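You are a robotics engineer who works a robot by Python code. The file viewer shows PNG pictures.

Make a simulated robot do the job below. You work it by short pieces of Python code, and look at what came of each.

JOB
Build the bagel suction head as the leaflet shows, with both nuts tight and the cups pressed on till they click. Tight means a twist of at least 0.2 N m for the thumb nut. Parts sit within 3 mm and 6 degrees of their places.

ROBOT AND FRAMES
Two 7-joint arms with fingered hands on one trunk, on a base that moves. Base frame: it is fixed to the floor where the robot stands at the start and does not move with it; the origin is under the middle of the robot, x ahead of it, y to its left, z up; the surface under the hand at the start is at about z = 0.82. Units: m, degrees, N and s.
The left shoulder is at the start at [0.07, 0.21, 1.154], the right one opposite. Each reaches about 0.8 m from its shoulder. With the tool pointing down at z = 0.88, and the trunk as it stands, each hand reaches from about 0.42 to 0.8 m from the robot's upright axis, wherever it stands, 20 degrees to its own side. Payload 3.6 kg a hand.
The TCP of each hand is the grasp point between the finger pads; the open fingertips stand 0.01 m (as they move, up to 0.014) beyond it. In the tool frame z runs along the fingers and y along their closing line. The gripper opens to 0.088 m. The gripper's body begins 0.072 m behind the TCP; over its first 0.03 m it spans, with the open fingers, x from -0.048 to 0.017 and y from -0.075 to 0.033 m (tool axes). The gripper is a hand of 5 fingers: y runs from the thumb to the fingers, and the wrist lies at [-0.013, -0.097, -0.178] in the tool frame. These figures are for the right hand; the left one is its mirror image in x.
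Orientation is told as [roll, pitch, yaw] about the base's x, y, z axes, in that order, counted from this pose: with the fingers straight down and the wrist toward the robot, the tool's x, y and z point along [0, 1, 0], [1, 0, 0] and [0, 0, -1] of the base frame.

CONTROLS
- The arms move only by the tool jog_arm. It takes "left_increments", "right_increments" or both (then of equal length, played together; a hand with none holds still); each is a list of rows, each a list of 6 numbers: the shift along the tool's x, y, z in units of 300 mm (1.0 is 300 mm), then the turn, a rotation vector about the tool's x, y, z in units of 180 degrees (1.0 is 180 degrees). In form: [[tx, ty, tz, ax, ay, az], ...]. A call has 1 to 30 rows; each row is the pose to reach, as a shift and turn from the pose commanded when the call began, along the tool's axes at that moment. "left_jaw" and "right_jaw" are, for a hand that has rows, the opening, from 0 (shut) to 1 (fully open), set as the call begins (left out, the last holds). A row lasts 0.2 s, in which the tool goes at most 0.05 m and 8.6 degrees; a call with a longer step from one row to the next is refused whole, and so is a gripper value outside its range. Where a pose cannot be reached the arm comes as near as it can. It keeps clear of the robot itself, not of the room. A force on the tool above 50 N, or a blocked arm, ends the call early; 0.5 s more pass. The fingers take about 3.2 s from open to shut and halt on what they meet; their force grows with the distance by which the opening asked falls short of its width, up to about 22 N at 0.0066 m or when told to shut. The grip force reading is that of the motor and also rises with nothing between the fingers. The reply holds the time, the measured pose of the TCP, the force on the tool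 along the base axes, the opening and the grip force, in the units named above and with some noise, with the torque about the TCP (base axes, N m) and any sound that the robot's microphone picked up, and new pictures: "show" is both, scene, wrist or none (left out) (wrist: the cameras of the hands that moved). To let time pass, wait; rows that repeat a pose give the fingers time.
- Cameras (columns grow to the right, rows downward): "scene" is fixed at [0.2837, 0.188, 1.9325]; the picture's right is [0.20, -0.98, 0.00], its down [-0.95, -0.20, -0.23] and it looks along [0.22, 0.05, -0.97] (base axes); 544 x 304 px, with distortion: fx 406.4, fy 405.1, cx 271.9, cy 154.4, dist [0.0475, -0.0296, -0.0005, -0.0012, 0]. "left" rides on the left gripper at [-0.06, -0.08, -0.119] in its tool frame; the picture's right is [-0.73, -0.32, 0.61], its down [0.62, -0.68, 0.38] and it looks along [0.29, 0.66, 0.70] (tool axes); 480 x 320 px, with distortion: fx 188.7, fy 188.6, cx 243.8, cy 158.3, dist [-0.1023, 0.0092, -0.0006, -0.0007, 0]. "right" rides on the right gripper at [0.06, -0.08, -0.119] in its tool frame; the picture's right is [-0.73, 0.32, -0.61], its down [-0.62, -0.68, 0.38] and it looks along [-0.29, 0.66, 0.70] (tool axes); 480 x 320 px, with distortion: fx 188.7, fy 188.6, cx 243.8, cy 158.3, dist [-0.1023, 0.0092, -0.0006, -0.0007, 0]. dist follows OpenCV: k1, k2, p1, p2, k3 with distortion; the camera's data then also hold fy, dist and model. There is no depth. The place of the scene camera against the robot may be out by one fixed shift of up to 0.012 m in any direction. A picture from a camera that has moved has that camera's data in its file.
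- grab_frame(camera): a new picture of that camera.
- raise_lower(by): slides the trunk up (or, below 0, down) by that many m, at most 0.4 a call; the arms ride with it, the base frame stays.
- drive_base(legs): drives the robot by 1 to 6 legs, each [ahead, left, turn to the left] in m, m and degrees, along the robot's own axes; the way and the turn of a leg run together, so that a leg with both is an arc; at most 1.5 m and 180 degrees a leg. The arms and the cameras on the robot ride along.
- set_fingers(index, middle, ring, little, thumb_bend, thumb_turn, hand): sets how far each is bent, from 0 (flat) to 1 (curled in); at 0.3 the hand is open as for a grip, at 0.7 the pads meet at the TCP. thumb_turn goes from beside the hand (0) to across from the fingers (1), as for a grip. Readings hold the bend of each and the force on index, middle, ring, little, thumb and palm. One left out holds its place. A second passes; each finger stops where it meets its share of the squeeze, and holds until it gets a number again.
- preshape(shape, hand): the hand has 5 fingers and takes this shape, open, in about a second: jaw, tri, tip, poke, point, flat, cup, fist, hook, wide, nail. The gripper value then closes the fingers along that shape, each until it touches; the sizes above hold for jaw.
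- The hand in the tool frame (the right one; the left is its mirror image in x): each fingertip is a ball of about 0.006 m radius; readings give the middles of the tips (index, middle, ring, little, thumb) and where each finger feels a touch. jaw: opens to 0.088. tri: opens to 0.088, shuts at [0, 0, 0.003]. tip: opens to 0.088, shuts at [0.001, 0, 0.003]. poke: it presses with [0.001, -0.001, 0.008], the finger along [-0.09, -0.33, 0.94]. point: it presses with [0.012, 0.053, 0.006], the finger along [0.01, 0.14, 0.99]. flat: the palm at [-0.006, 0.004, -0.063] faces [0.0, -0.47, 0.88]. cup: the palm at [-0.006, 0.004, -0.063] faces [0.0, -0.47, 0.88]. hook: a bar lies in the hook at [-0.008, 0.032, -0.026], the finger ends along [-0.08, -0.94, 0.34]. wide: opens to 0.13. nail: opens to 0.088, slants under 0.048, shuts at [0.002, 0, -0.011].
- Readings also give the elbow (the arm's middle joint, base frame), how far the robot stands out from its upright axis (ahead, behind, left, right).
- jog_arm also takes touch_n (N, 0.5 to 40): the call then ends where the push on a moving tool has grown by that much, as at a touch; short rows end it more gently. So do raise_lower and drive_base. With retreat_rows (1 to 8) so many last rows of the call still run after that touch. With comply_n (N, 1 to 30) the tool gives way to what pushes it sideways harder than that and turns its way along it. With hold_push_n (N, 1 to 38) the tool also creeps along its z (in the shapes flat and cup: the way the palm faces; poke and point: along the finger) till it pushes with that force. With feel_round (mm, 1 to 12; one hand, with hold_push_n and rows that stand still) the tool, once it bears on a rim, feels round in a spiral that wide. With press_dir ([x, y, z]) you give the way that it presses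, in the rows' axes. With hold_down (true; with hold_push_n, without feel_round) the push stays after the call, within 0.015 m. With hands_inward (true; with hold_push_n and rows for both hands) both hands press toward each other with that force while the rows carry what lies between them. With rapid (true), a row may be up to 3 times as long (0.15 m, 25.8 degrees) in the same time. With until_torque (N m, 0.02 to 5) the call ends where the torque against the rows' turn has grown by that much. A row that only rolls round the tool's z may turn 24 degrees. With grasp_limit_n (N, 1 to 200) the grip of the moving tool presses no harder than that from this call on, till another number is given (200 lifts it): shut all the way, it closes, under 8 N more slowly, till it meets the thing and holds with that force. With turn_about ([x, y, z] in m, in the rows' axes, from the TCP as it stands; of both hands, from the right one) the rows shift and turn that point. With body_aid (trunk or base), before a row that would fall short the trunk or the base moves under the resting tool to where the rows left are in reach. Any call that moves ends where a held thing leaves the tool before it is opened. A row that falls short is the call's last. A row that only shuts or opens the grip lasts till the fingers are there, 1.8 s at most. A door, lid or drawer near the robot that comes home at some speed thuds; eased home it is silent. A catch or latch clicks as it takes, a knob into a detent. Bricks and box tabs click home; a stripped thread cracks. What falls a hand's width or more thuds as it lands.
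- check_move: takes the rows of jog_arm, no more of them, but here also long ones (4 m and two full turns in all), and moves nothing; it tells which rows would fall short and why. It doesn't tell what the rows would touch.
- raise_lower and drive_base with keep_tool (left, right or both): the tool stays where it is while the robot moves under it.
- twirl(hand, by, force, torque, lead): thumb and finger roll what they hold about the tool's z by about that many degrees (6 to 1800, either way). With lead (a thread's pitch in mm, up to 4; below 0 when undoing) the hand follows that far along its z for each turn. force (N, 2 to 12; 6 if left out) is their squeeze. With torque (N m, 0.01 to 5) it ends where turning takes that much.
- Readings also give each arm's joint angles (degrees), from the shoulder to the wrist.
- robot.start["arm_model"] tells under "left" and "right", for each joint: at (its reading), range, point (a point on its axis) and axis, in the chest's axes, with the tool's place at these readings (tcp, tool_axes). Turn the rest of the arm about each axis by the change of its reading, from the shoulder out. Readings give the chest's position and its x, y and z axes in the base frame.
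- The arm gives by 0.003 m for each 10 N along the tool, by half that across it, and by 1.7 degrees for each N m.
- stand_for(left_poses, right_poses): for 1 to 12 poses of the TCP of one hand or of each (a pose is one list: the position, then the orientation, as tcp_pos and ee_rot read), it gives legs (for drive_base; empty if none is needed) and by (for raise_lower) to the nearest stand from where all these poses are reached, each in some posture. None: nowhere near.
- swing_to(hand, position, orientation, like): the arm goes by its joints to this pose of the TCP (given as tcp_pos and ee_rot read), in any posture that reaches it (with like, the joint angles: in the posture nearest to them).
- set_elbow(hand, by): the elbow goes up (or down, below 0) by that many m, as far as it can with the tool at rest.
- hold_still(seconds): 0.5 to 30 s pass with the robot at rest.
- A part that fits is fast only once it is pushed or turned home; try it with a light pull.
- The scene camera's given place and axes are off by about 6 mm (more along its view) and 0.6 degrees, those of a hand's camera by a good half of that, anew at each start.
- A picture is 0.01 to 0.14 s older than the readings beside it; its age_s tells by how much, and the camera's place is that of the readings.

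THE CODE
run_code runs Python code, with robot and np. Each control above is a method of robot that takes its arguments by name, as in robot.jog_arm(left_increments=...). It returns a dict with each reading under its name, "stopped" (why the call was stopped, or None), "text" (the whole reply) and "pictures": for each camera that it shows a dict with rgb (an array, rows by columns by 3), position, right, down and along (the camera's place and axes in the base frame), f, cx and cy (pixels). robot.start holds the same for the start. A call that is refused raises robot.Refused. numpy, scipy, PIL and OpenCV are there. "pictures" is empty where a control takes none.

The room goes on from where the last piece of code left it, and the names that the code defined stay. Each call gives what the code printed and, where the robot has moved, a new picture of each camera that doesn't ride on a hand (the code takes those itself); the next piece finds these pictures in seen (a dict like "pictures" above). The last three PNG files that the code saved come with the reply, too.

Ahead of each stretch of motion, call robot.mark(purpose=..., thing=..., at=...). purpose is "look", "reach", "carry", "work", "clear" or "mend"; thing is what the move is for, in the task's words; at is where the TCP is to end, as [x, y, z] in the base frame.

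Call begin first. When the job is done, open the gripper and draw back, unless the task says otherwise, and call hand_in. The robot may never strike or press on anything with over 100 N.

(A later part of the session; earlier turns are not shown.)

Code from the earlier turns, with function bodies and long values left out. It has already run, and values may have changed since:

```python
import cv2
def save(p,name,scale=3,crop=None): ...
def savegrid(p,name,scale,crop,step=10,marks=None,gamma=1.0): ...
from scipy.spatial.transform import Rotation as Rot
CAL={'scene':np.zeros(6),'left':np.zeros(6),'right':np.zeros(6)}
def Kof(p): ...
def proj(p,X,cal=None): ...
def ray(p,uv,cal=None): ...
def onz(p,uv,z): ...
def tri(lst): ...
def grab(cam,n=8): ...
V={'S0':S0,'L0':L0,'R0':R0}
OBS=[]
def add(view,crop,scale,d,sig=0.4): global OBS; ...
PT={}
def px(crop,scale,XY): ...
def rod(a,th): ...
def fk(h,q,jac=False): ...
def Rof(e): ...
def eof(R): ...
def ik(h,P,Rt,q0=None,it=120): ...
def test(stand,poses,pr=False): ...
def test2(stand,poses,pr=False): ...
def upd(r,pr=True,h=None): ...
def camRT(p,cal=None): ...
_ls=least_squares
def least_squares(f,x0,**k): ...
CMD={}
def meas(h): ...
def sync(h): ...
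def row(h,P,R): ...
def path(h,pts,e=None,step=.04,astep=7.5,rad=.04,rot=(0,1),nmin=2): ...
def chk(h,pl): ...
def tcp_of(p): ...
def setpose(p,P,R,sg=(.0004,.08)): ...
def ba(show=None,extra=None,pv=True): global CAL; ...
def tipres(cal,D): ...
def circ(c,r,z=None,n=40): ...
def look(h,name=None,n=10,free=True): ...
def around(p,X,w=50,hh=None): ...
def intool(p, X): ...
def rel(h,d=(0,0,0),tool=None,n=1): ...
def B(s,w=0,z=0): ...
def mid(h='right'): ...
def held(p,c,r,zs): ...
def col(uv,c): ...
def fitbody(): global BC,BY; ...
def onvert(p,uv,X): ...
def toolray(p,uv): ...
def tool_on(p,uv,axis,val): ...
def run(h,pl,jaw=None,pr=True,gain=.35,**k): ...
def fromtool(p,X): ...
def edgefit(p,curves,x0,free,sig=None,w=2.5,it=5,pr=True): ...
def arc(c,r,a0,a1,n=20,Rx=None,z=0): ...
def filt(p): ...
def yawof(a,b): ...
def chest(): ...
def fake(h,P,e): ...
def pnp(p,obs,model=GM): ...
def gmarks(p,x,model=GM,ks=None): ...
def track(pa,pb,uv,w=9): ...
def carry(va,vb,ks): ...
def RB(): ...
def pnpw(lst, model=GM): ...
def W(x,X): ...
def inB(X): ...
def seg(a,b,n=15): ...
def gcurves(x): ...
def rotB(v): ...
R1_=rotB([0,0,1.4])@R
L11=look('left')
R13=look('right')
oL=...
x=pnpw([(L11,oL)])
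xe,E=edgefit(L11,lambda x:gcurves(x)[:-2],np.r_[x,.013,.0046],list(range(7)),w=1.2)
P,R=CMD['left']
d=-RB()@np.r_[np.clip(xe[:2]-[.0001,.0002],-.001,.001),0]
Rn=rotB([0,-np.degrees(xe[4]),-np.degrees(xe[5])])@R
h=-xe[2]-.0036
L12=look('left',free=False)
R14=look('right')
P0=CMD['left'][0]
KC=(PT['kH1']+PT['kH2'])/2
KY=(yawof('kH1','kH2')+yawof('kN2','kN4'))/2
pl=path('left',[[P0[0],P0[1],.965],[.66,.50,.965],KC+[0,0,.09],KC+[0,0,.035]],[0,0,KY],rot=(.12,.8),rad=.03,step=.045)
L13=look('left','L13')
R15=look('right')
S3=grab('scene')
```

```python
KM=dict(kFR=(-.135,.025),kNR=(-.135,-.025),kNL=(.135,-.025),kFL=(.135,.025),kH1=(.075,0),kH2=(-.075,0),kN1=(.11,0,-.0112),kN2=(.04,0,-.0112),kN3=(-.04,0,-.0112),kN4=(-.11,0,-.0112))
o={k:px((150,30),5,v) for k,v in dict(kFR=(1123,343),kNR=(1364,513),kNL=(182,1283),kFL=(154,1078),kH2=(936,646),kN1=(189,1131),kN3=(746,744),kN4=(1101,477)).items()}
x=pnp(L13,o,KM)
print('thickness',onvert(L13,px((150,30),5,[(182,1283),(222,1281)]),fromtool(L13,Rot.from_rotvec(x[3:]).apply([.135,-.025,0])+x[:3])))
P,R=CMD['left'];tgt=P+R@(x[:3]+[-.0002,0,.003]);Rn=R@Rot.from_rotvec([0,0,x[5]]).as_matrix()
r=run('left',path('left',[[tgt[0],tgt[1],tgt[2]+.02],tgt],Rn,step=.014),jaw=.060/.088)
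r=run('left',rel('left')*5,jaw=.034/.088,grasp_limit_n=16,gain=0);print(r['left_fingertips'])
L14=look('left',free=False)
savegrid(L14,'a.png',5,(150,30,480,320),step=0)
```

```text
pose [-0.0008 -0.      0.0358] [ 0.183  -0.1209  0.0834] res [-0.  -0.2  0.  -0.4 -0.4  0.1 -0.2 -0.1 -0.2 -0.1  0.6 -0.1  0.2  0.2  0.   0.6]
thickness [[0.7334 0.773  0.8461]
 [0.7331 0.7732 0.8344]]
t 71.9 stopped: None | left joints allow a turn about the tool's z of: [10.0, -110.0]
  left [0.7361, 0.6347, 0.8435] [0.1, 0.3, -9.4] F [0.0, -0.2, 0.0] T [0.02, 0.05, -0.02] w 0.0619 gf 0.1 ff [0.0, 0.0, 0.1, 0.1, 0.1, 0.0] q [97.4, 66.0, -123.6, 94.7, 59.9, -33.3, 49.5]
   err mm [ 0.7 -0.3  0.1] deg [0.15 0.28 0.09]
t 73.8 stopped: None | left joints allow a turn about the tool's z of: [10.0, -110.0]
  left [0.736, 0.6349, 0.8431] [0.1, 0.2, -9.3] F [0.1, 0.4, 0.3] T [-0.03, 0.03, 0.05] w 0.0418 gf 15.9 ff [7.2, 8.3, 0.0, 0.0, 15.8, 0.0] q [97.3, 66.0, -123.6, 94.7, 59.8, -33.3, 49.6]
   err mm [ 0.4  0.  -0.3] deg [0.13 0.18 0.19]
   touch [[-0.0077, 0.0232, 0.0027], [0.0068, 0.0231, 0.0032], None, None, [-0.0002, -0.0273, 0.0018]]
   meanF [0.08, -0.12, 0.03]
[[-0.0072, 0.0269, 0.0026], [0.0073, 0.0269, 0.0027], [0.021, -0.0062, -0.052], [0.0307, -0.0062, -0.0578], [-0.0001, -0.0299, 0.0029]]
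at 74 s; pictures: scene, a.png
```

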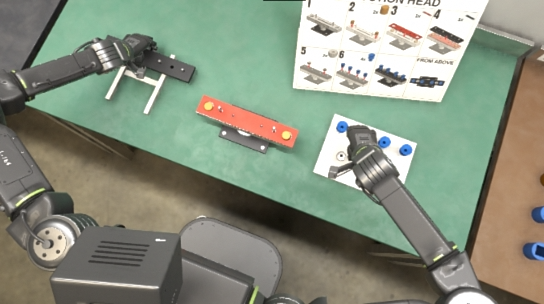

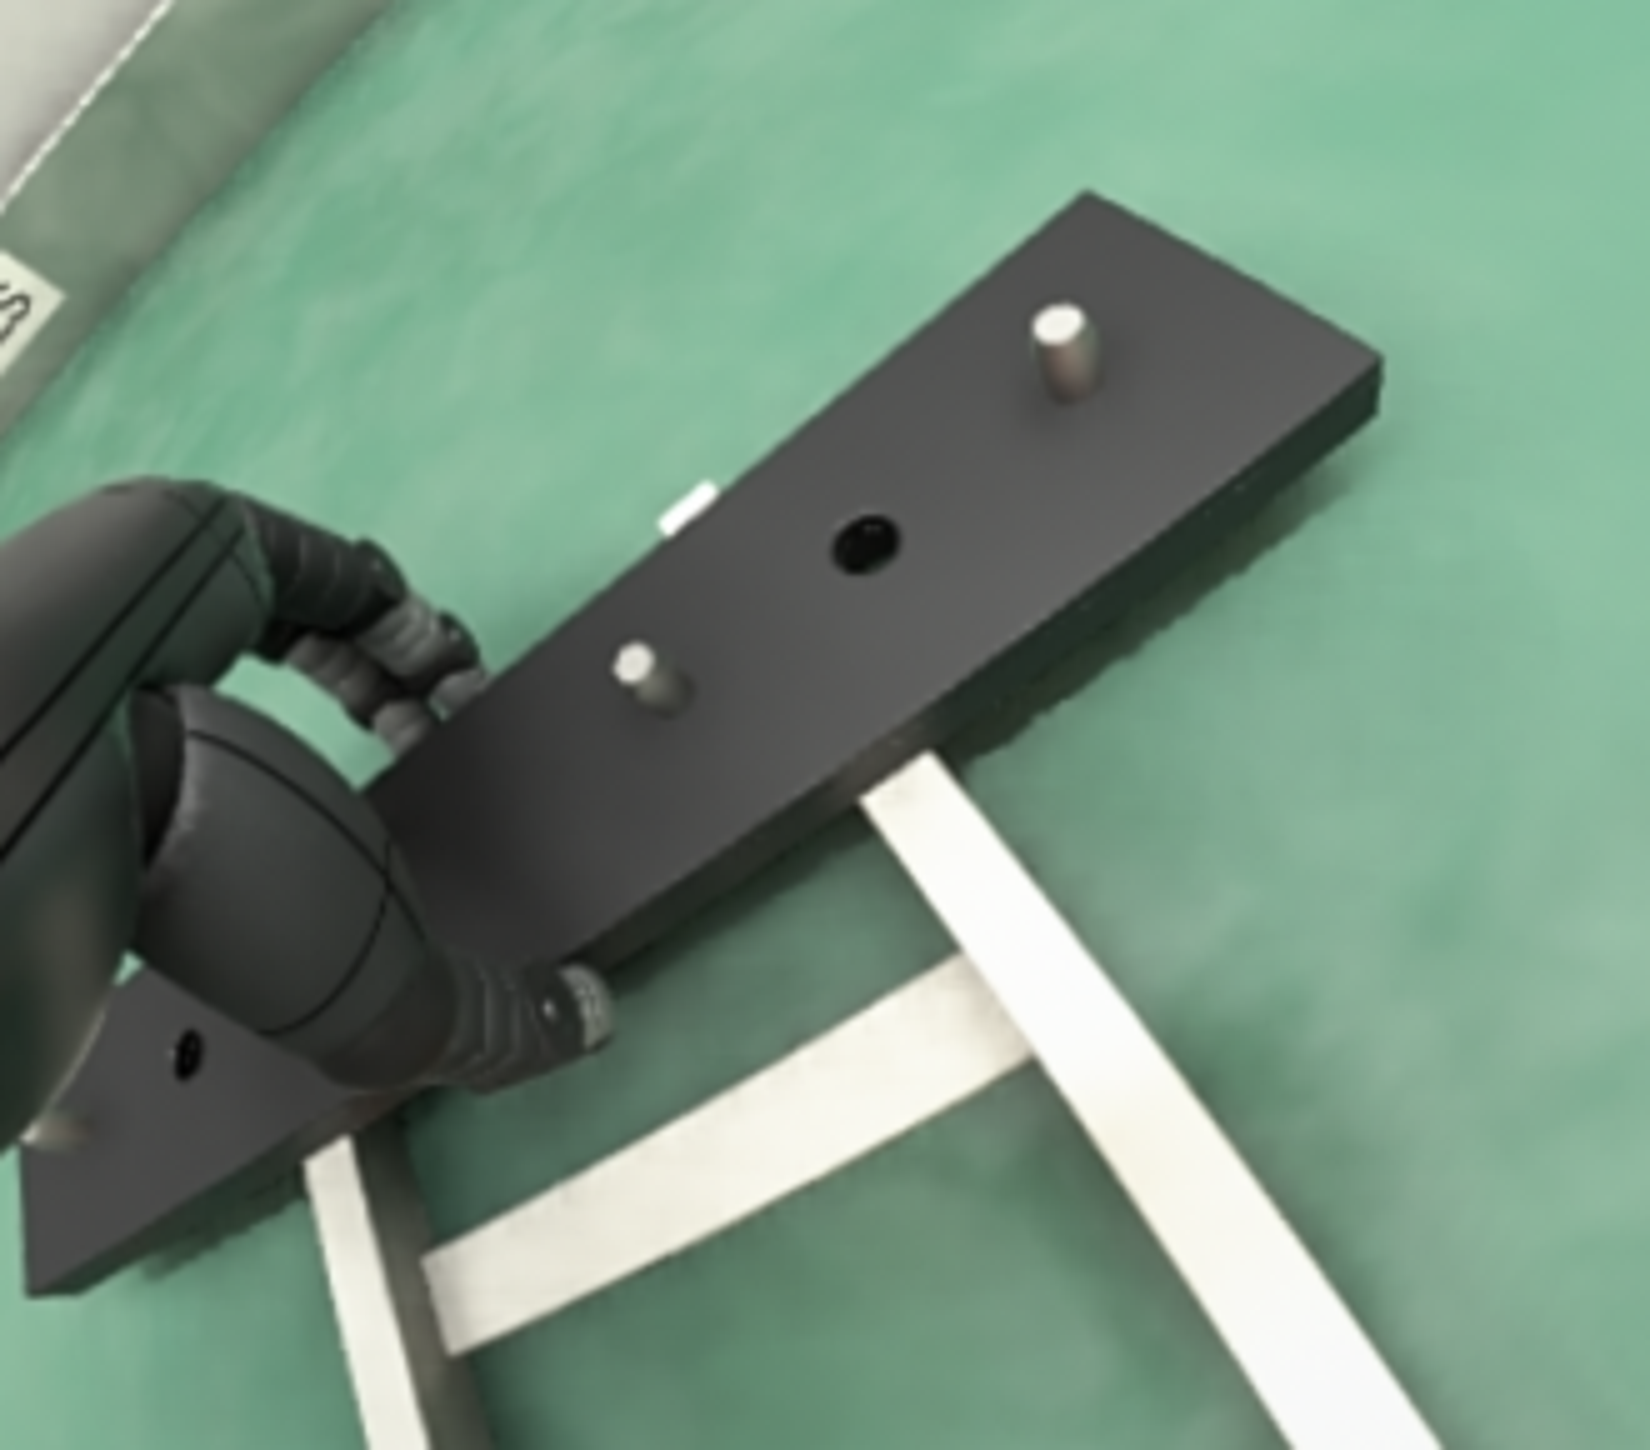

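```python
o={k:px((150,30),5,v) for k,v in dict(kFR=(1087,187),kNR=(1386,355),kNL=(26,1299),kH2=(865,544),kH1=(188,1055),kN3=(633,663),kN4=(1057,324)).items()}
xk=pnp(L14,o,KM)
Rn=RB()@Rot.from_rotvec([0,0,-xk[5]]).as_matrix()
g=B(0,0,.0465)-Rn@np.r_[xk[:2],0]
robot.mark(purpose='carry',thing='cup plate',at=list(g-[0,0,.035]))
P0=CMD['left'][0]
pl=path('left',[[P0[0],P0[1],.915],[.69,.55,.965],[g[0],g[1],.965],g],Rn,rot=(.15,.8),rad=.04,step=.03)
r=run('left',pl+[pl[-1]]*2)
L15=look('left','L15');L15['sg']=(.001,.15);R16=look('right','R16');R16['sg']=(.001,.15)
savegrid(L15,'a.png',5,(150,30,480,320),step=0,marks=col(proj(L15,gmarks(L15,xk,KM)),(0,255,255)))
savegrid(R16,'b.png',8,(30,0,190,135),step=0,marks=col(proj(R16,gmarks(L15,xk,KM)),(0,255,255)))
```

```text
pose [ 0.0004 -0.0004 -0.0029] [ 0.3788 -0.3    -0.0472] res [-0.1 -0.2 -0.  -0.6 -0.2 -0.1 -0.2 -0.  -0.  -0.2  0.4  0.4  0.1  0.7]
t 79.0 stopped: None | left joints allow a turn about the tool's z of: [50.0, -100.0]
  left [0.5965, 0.3126, 0.9403] [-0.1, -0.1, -9.7] F [0.5, -0.6, -3.0] T [-0.01, -0.01, 0.01] w 0.0417 gf 15.9 ff [7.4, 8.3, 0.0, 0.0, 15.6, 0.0] q [110.0, 24.4, -117.5, 120.3, 57.2, -70.1, 105.7]
   err mm [ 0.  -0.8  1.4] deg [-0.12 -0.08 -0.15]
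   touch [[-0.0083, 0.0226, 0.003], [0.0064, 0.0232, 0.0027], None, None, [0.0004, -0.0276, 0.0022]]
   meanF [-0.11, 0.06, -2.51]
at 79 s; pictures: scene, a.png, b.png
```

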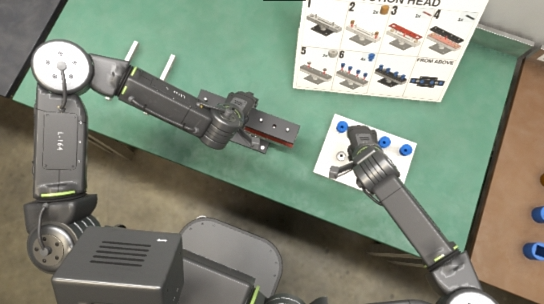

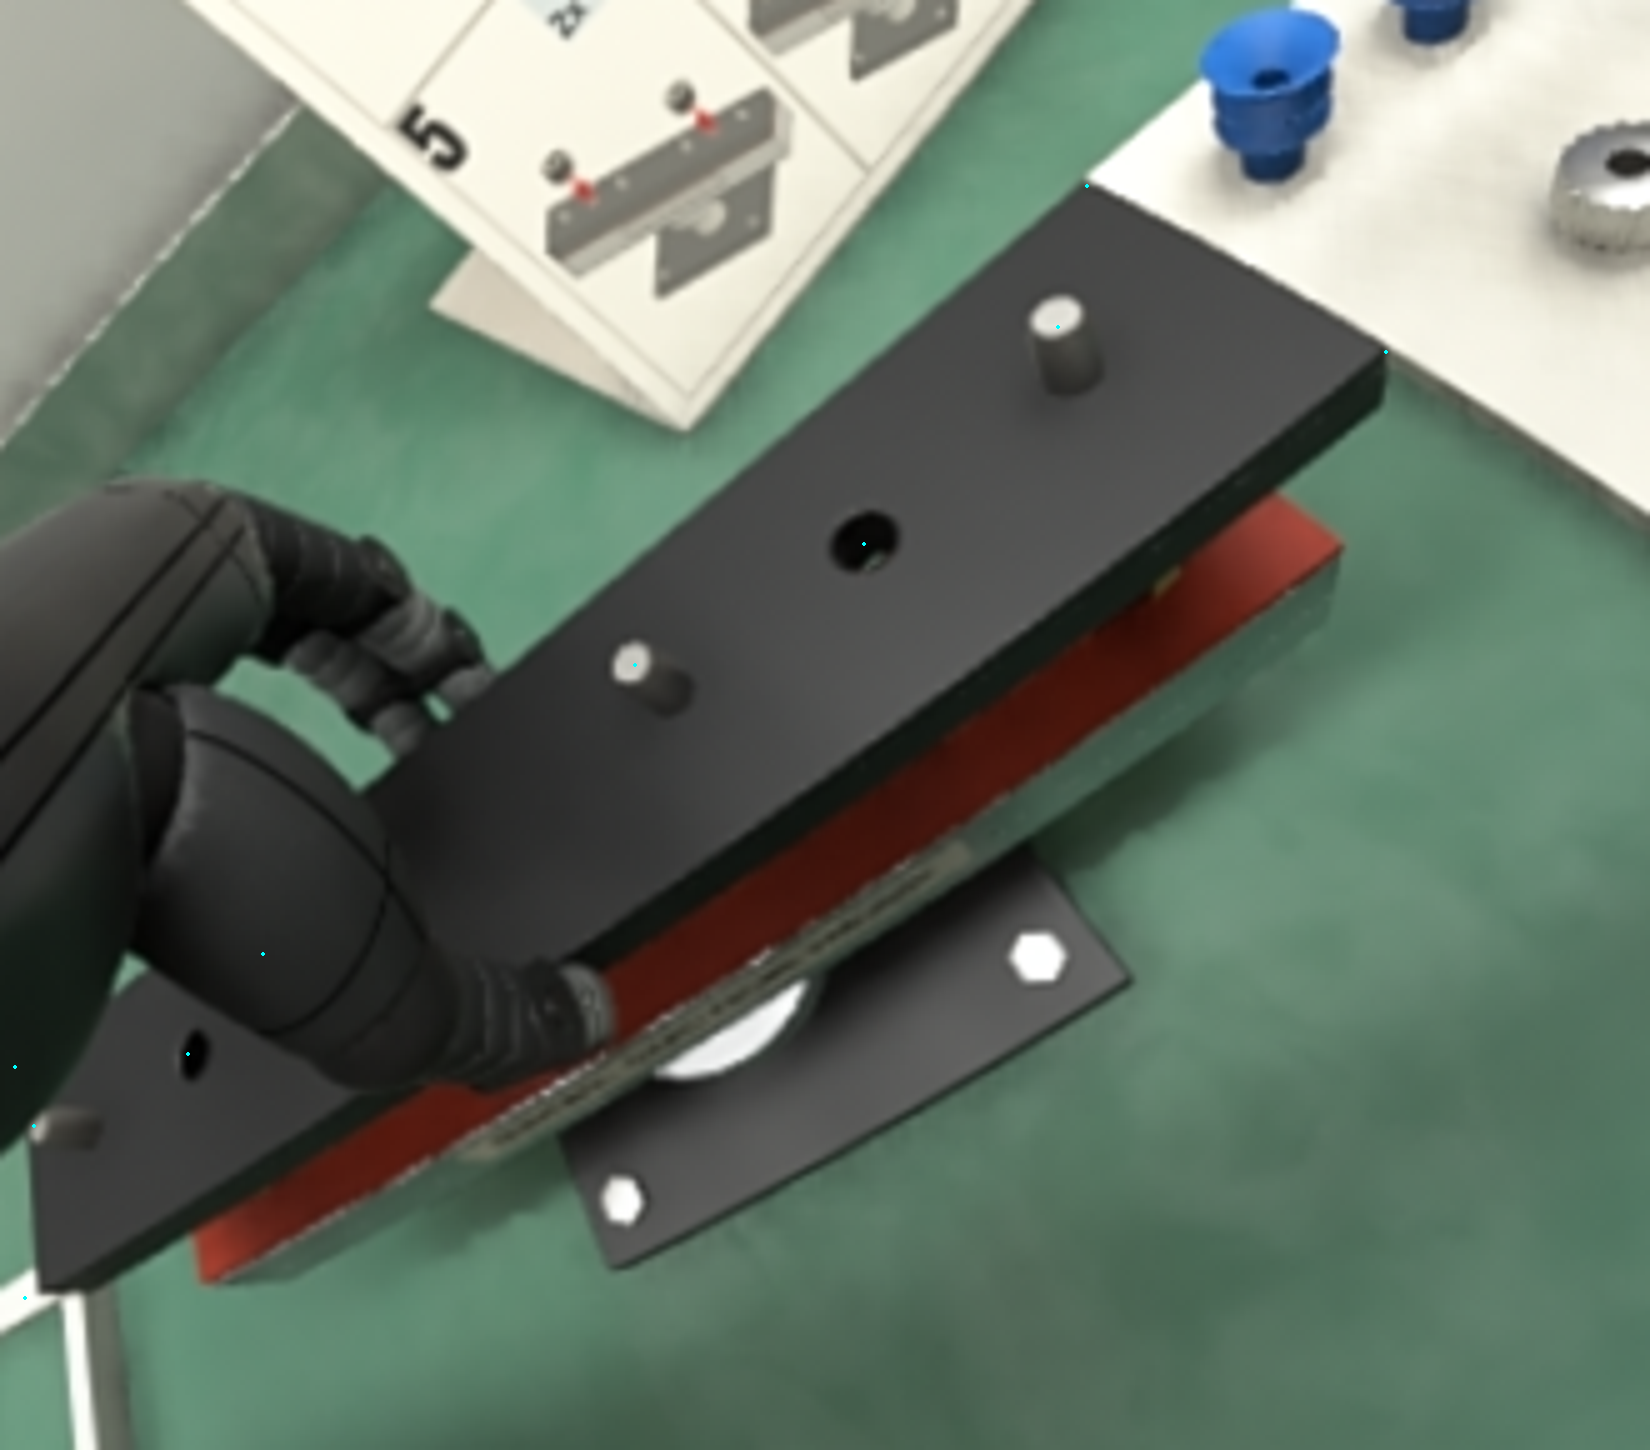

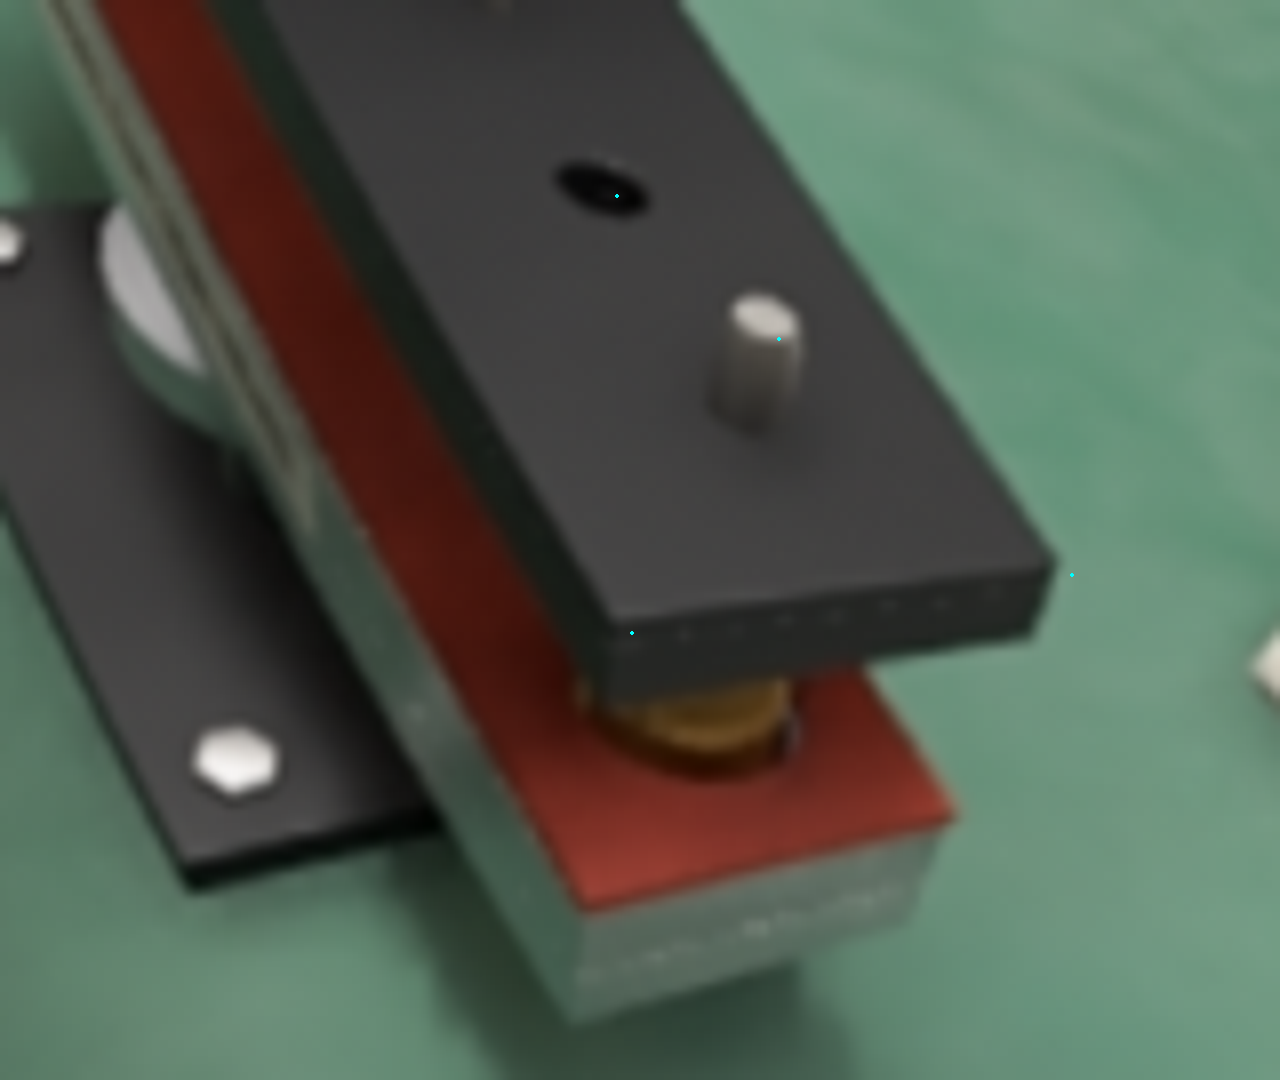

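```python
def track(pa,pb,uv,w=9,d0=(0,0)):
    a=pa['rgbf'].mean(2).astype(np.float32);b=pb['rgbf'].mean(2).astype(np.float32)
    T=cv2.getRectSubPix(a,(2*w+1,2*w+1),tuple(map(float,uv)));T=(T-T.mean())/T.std()
    def f(d):
        Q=cv2.getRectSubPix(b,(2*w+1,2*w+1),tuple(map(float,uv+d0+d)));return ((Q-Q.mean())/Q.std()-T).ravel().astype(float)
    s=_ls(lambda d:f(d-10),np.full(2,10.),diff_step=.02);return uv+d0+s.x-10,np.sqrt(np.mean(s.fun**2))
add('L9',(150,30),5,dict(xLf=(686,424),xLb=(430,299),xPR=(1138,977),xPL=(612,1268),xD1=(706,110),xD2=(584,181)),0.25)
carry('L9','L15',['boltL','boltR','c1','xLf','xLb','xPR','xPL','xD1','xD2'])
add('L15',(150,30),5,dict(n1=(1632,161)),0.4)
carry('R13','R16',['tTL','tBL','n1','c1','c2','c4','boltR'])
ba(show=['sRt','sLt'],pv=False);fitbody();print(CAL['L15'],CAL['R16'])
oL={k:px((150,30),5,v) for k,v in dict(kFR=(1087,179),kNR=(1388,348),kNL=(39,1296),kH2=(864,542),kH1=(194,1054),kN3=(631,662),kN4=(1056,316),kN1=(42,1128)).items()}
oR={k:px((30,0),8,v) for k,v in dict(kFR=(1060,556),kNR=(615,623),kH2=(602,189),kN4=(765,317)).items()}
for k in('kN1','kN2','kN3','kN4'):KM[k]=KM[k][:2]+(-.012,)
for l in ([(L15,oL)],[(L15,oL),(R16,oR)]):
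    x=pnpw(l,KM);print('holes',inB(W(x,[[.075,0,.012],[-.075,0,.012]]))*1000)
print('studs',inB([PT['sLt'],PT['sRt']])*1000)
def kcurves(x):
    cs=[seg([-.13,.025,0],[-.025,.025,0],25),seg([-.135,.02,0],[-.135,-.021,0]),seg([-.13,-.025,x[6]],[-.015,-.025,x[6]],30),seg([.05,-.025,x[6]],[.13,-.025,x[6]]),seg([.135,-.02,0],[.135,.003,0],8),arc([-.075,0,0],x[7],0,340,14),arc([.075,0,0],x[7],0,330,12),arc([-.11,0,-.012],x[8],0,330,10),arc([-.04,0,-.012],x[8],0,330,10)]
    return [W(x,c) for c in cs]
xe,E=edgefit(L15,kcurves,np.r_[x,.012,.0047,.0028],list(range(9)),w=1.2)
print('holes',inB(W(xe,[[.075,0,.012],[-.075,0,.012]]))*1000,np.degrees(xe[3:6]))
```

```text
boltL [0.21 0.57] 0.05; boltR [-0.68  0.88] 0.07; c1 [-1.37  2.68] 0.12; xLf [-0.17  1.26] 0.08; xLb [-0.3   1.15] 0.04; xPR [-0.98  0.64] 0.1; xPL [0.19 0.47] 0.16; xD1 [-0.38  1.93] 0.04; xD2 [-0.18  1.82] 0.04; boltR [-0.04  0.04] 0.03; tTL [-0.05  0.02] 0.02; tBL [-0.12  0.08] 0.03; n1 [-0.08  0.03] 0.06; c1 [ 0. -0.] 0.03; c2 [-0.02  0.02] 0.05; c4 [0.07 0.02] 0.04; sLt [0.6087 0.3882 0.9247] sd [0.6 0.5 0.8] R1[-0.3  0. ] L1[ 0.1 -0.1] R8[-0.1 -0.2] L10[ 0.4 -0.4]
sRt [0.5839 0.2397 0.9248] sd [0.5 0.4 0.8] R1[-0.  -0.4] R8[0.2 0.4] R9[ 0.  -0.1] R10[ 0.3 -0.1] L11[0.  0.3]
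scene [ 2.  -2.5 18.1] [-0.23  0.23 -0.16] sd [3.  4.1 1.4] [0.21 0.15 0.07]
left [-0.5 -4.  -2.5] [ 0.09 -0.02 -0.75] sd [0.5 0.5 0.8] [0.1  0.1  0.07]
right [-2.2  0.6 -5. ] [-0.26 -0.02  0.24] sd [0.5 0.5 0.7] [0.1  0.1  0.07]
body [0.596  0.3139 0.8934] -9.498881758485572 scale 1.0013130131932682 {'bFL': np.complex128(25+135j), 'bFR': np.complex128(25-134.9j), 'bNL': np.complex128(-25.2+134.9j), 'bNR': np.complex128(-24.9-135.2j), 'slotL': np.complex128(0.1+60j), 'slotR': np.complex128(-0-59.9j), 'sLb': np.complex128(0.1+75.1j), 'sRb': np.complex128(0.3-75.1j), 'pR': np.complex128(-0.4-110j)}
[-0.0008 -0.0005 -0.0002  0.0011 -0.0001 -0.0012] [ 0.0003 -0.0009 -0.     -0.0006 -0.     -0.0003]
pose [-0.0013 -0.0003 -0.0489] [-0.232  -1.1093  0.2118] res [-0.2 -0.3  0.  -0.4 -0.2  0.1 -0.1 -0.   0.3  0.   0.3  0.4 -0.   0.6 -0.2 -0.4]
holes [[ 73.4336   0.0237 -35.4988]
 [-76.5373  -0.5365 -38.4016]]
pose [-0.0011 -0.0004 -0.0492] [-0.4493 -1.2927  0.2966] res [-0.2 -0.7  0.2 -0.4 -0.1  0.1 -0.4  0.1  0.2  0.1 -0.1  0.6 -0.1  0.6 -0.2 -0.2  0.5  0.9 -0.3 -0.1  0.1 -0.1 -0.2  0.3]
holes [[ 73.626    0.0641 -35.4782]
 [-76.3338  -0.7256 -38.8592]]
studs [[ 75.3712   0.2278 -31.3494]
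 [-75.2246   0.2956 -31.427 ]]
fit [-0.0013 -0.0002 -0.0489  0.0081 -0.0187  0.0038  0.0125  0.0043  0.003 ] rms px 0.19
holes [[ 73.4415  -0.0205 -35.4786]
 [-76.5312  -0.5752 -38.2855]] [ 0.4635 -1.0713  0.2163]
at 79 s; pictures: none, as the robot has not moved
```

```python
P,R=CMD['left'];d=RB()@[.0014,.00055,0];Rn=rotB([0,1.15,-.27])@R
r=run('left',[(P+d+[0,0,-.002],Rn),(P+d+[0,0,-.0035],Rn)],gain=0)
def reg(p,ref,ks,pr=True):
    """register view p by tracking static points from the view ref"""
    X=[];U=[]
    for o in [o for o in OBS if o[0]==ref and o[1] in ks]:
        d0=proj(p,PT[o[1]])[0]-proj(V[ref],PT[o[1]])[0]
        if min(o[2]+d0)<8 or (o[2]+d0)[0]>472 or (o[2]+d0)[1]>312: continue
        uv,e=track(V[ref],p,o[2],d0=d0)
        if e<.35:X.append(PT[o[1]]);U.append(uv+proj(V[ref],PT[o[1]])[0]-o[2])
    p['name']='tmp%d'%id(p)
    def f(v):
        cal=dict(CAL);cal[p['name']]=v;return np.r_[(proj(p,np.array(X),cal)-U).ravel()/.2,v/np.array([.001]*3+[.003]*3)]
    s=_ls(f,np.zeros(6),x_scale=1e-3);CAL[p['name']]=s.x
    if pr:print('reg',len(X),s.x,'rms',np.sqrt(np.mean(s.fun[:-6]**2)).round(2)*.2)
SK=['boltL','boltR','c1','xLf','xLb','xPR','xPL','xD1','xD2']
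L16=look('left');reg(L16,'L15',SK)
x0=xe.copy();x0[:6]=[0,.0003,xe[2]+.0035,xe[3],0,0]
xe2,E=edgefit(L16,kcurves,x0,list(range(6)),w=1.5)
print('holes',inB(W(xe2,[[.075,0,.012],[-.075,0,.012]]))*1000,np.degrees(xe2[3:6]))
```

```text
t 79.7 stopped: None | left joints allow a turn about the tool's z of: [50.0, -90.0]
  left [0.5947, 0.3145, 0.9373] [1.1, 0.1, -9.3] F [0.4, 0.4, -3.1] T [0.04, -0.02, 0.0] w 0.0417 gf 15.8 ff [7.3, 8.3, 0.0, 0.0, 15.8, 0.0] q [109.8, 23.7, -117.8, 120.0, 57.3, -71.1, 105.9]
   err mm [-2.5 -0.   1.4] deg [-0.03  0.11 -0.02]
   touch [[-0.0079, 0.0232, 0.0026], [0.0069, 0.0229, 0.0034], None, None, [-0.0007, -0.0264, 0.0007]]
reg 9 [ 0.0008  0.0002 -0.0004 -0.0011  0.0003  0.0003] rms 0.10600000000000001
fit [ 0.001   0.0001 -0.0457  0.0117 -0.0018 -0.0017  0.0125  0.0043  0.003 ] rms px 0.16
holes [[ 75.9534  -0.1671 -33.5389]
 [-74.0461   0.0904 -33.81  ]] [ 0.6724 -0.1041 -0.0977]
at 80 s; pictures: scene
```

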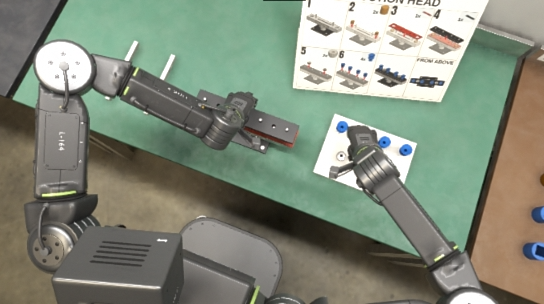

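```python
P,R=CMD['left'];d=RB()@[-.0006,.00025,0]
r=run('left',[(P+d+[0,0,-z],R) for z in(.001,.003,.005,.0075)],touch_n=4,gain=0)
L17=look('left',free=False);reg(L17,'L15',SK);R17=look('right')
x0=xe2.copy();x0[:6]=[0,.0003,xe2[2]+(L16['P'][2]-L17['P'][2]),xe[3],0,0]
xe3,E=edgefit(L17,kcurves,x0,list(range(6)),w=2.5)
print('holes',inB(W(xe3,[[.075,0,.012],[-.075,0,.012]]))*1000,np.degrees(xe3[3:6]))
savegrid(L17,'a.png',5,(150,30,480,320),step=0,marks=col(proj(L17,np.vstack(kcurves(xe3))),(0,255,255)))
savegrid(R17,'b.png',5,(30,0,190,135),step=0)
```

```text
t 81.0 stopped: None | left joints allow a turn about the tool's z of: [50.0, -90.0]
  left [0.5966, 0.3146, 0.9297] [1.1, 0.0, -9.4] F [0.3, -0.5, -2.5] T [-0.02, 0.03, -0.01] w 0.0417 gf 15.9 ff [7.4, 8.3, 0.0, 0.1, 15.6, 0.0] q [108.7, 23.3, -118.2, 119.7, 56.0, -71.0, 106.5]
   err mm [-0.8  0.8  1.2] deg [-0.05  0.01 -0.12]
   touch [[-0.008, 0.0228, 0.0027], [0.0075, 0.0221, 0.0022], None, None, [-0.0004, -0.0263, 0.0016]]
reg 9 [ 0.0006 -0.0002 -0.0004 -0.0022  0.0037  0.0006] rms 0.21600000000000003
fit [ 0.0008  0.0005 -0.038   0.0126 -0.0043 -0.0015  0.0125  0.0043  0.003 ] rms px 0.2
holes [[ 75.7387   0.2612 -25.6667]
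 [-74.2597   0.496  -26.3145]] [ 0.7215 -0.248  -0.0881]
at 81 s; pictures: scene, a.png, b.png
```

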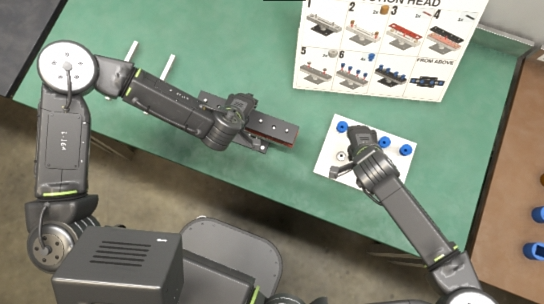

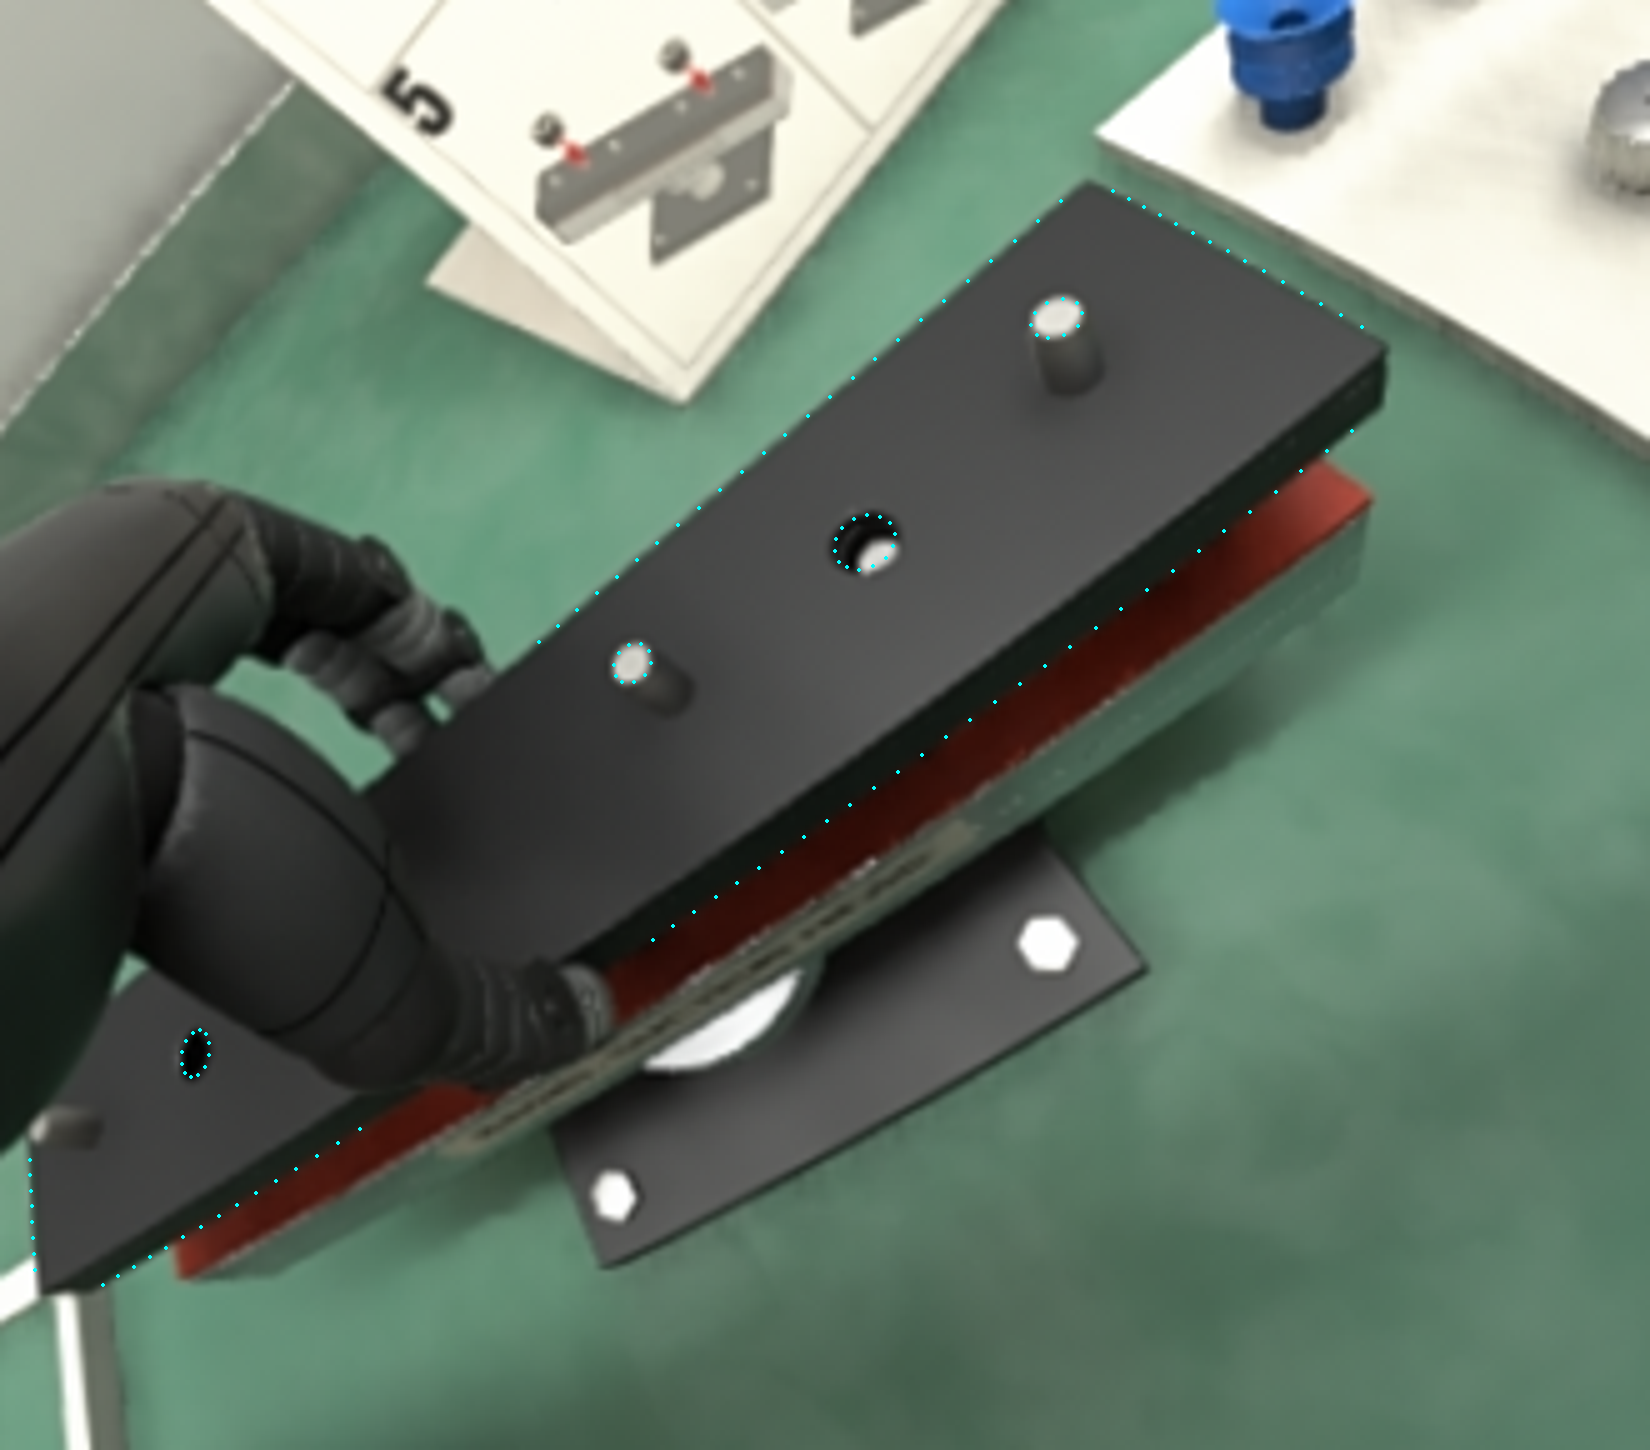

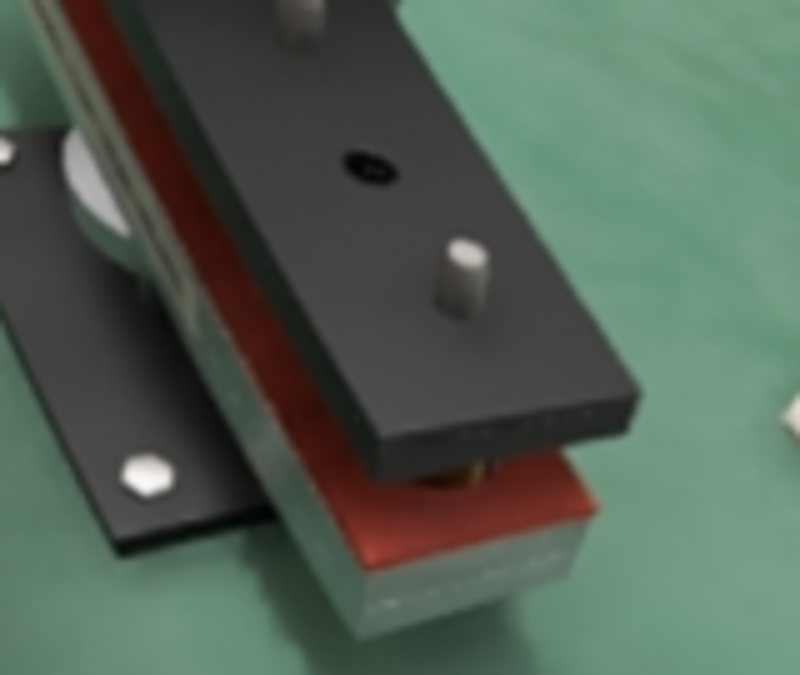

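```python
P,R=CMD['left'];d=RB()@[-.0005,-.0001,0]
r=run('left',[(P+d+[0,0,-z],R) for z in np.linspace(.003,.026,9)],touch_n=4,gain=0)
L18=look('left','L18',free=False);L18['sg']=(.001,.15);R18=look('right','R18');R18['sg']=(.001,.15)
savegrid(L18,'a.png',5,(150,30,480,320),step=0)
savegrid(R18,'b.png',8,(30,0,190,135),step=0)
```

```text
t 83.5 stopped: stopped in row 9 (left hand): the force on the tool changed by as much as was asked; the commanded pose now lies on the row's line, as far along as the tool got | left joints allow a turn about the tool's z of: [60.0, -100.0] ; stopped in row 9 (left hand): the force on the tool changed by as much as was asked; the commanded pose now lies on the row's line, as far along as the tool got
  left [0.5976, 0.3147, 0.9054] [1.0, 0.0, -9.2] F [1.5, 0.9, -0.6] T [0.0, 0.03, -0.02] w 0.0417 gf 15.8 ff [7.7, 9.1, 0.1, 0.2, 15.8, 0.1] q [106.3, 22.2, -120.2, 118.6, 52.7, -70.1, 108.5]
   touch [[-0.0079, 0.0232, 0.0036], [0.0071, 0.0229, 0.0023], None, None, [-0.0009, -0.0266, 0.0023]]
at 84 s; pictures: scene, a.png, b.png
```

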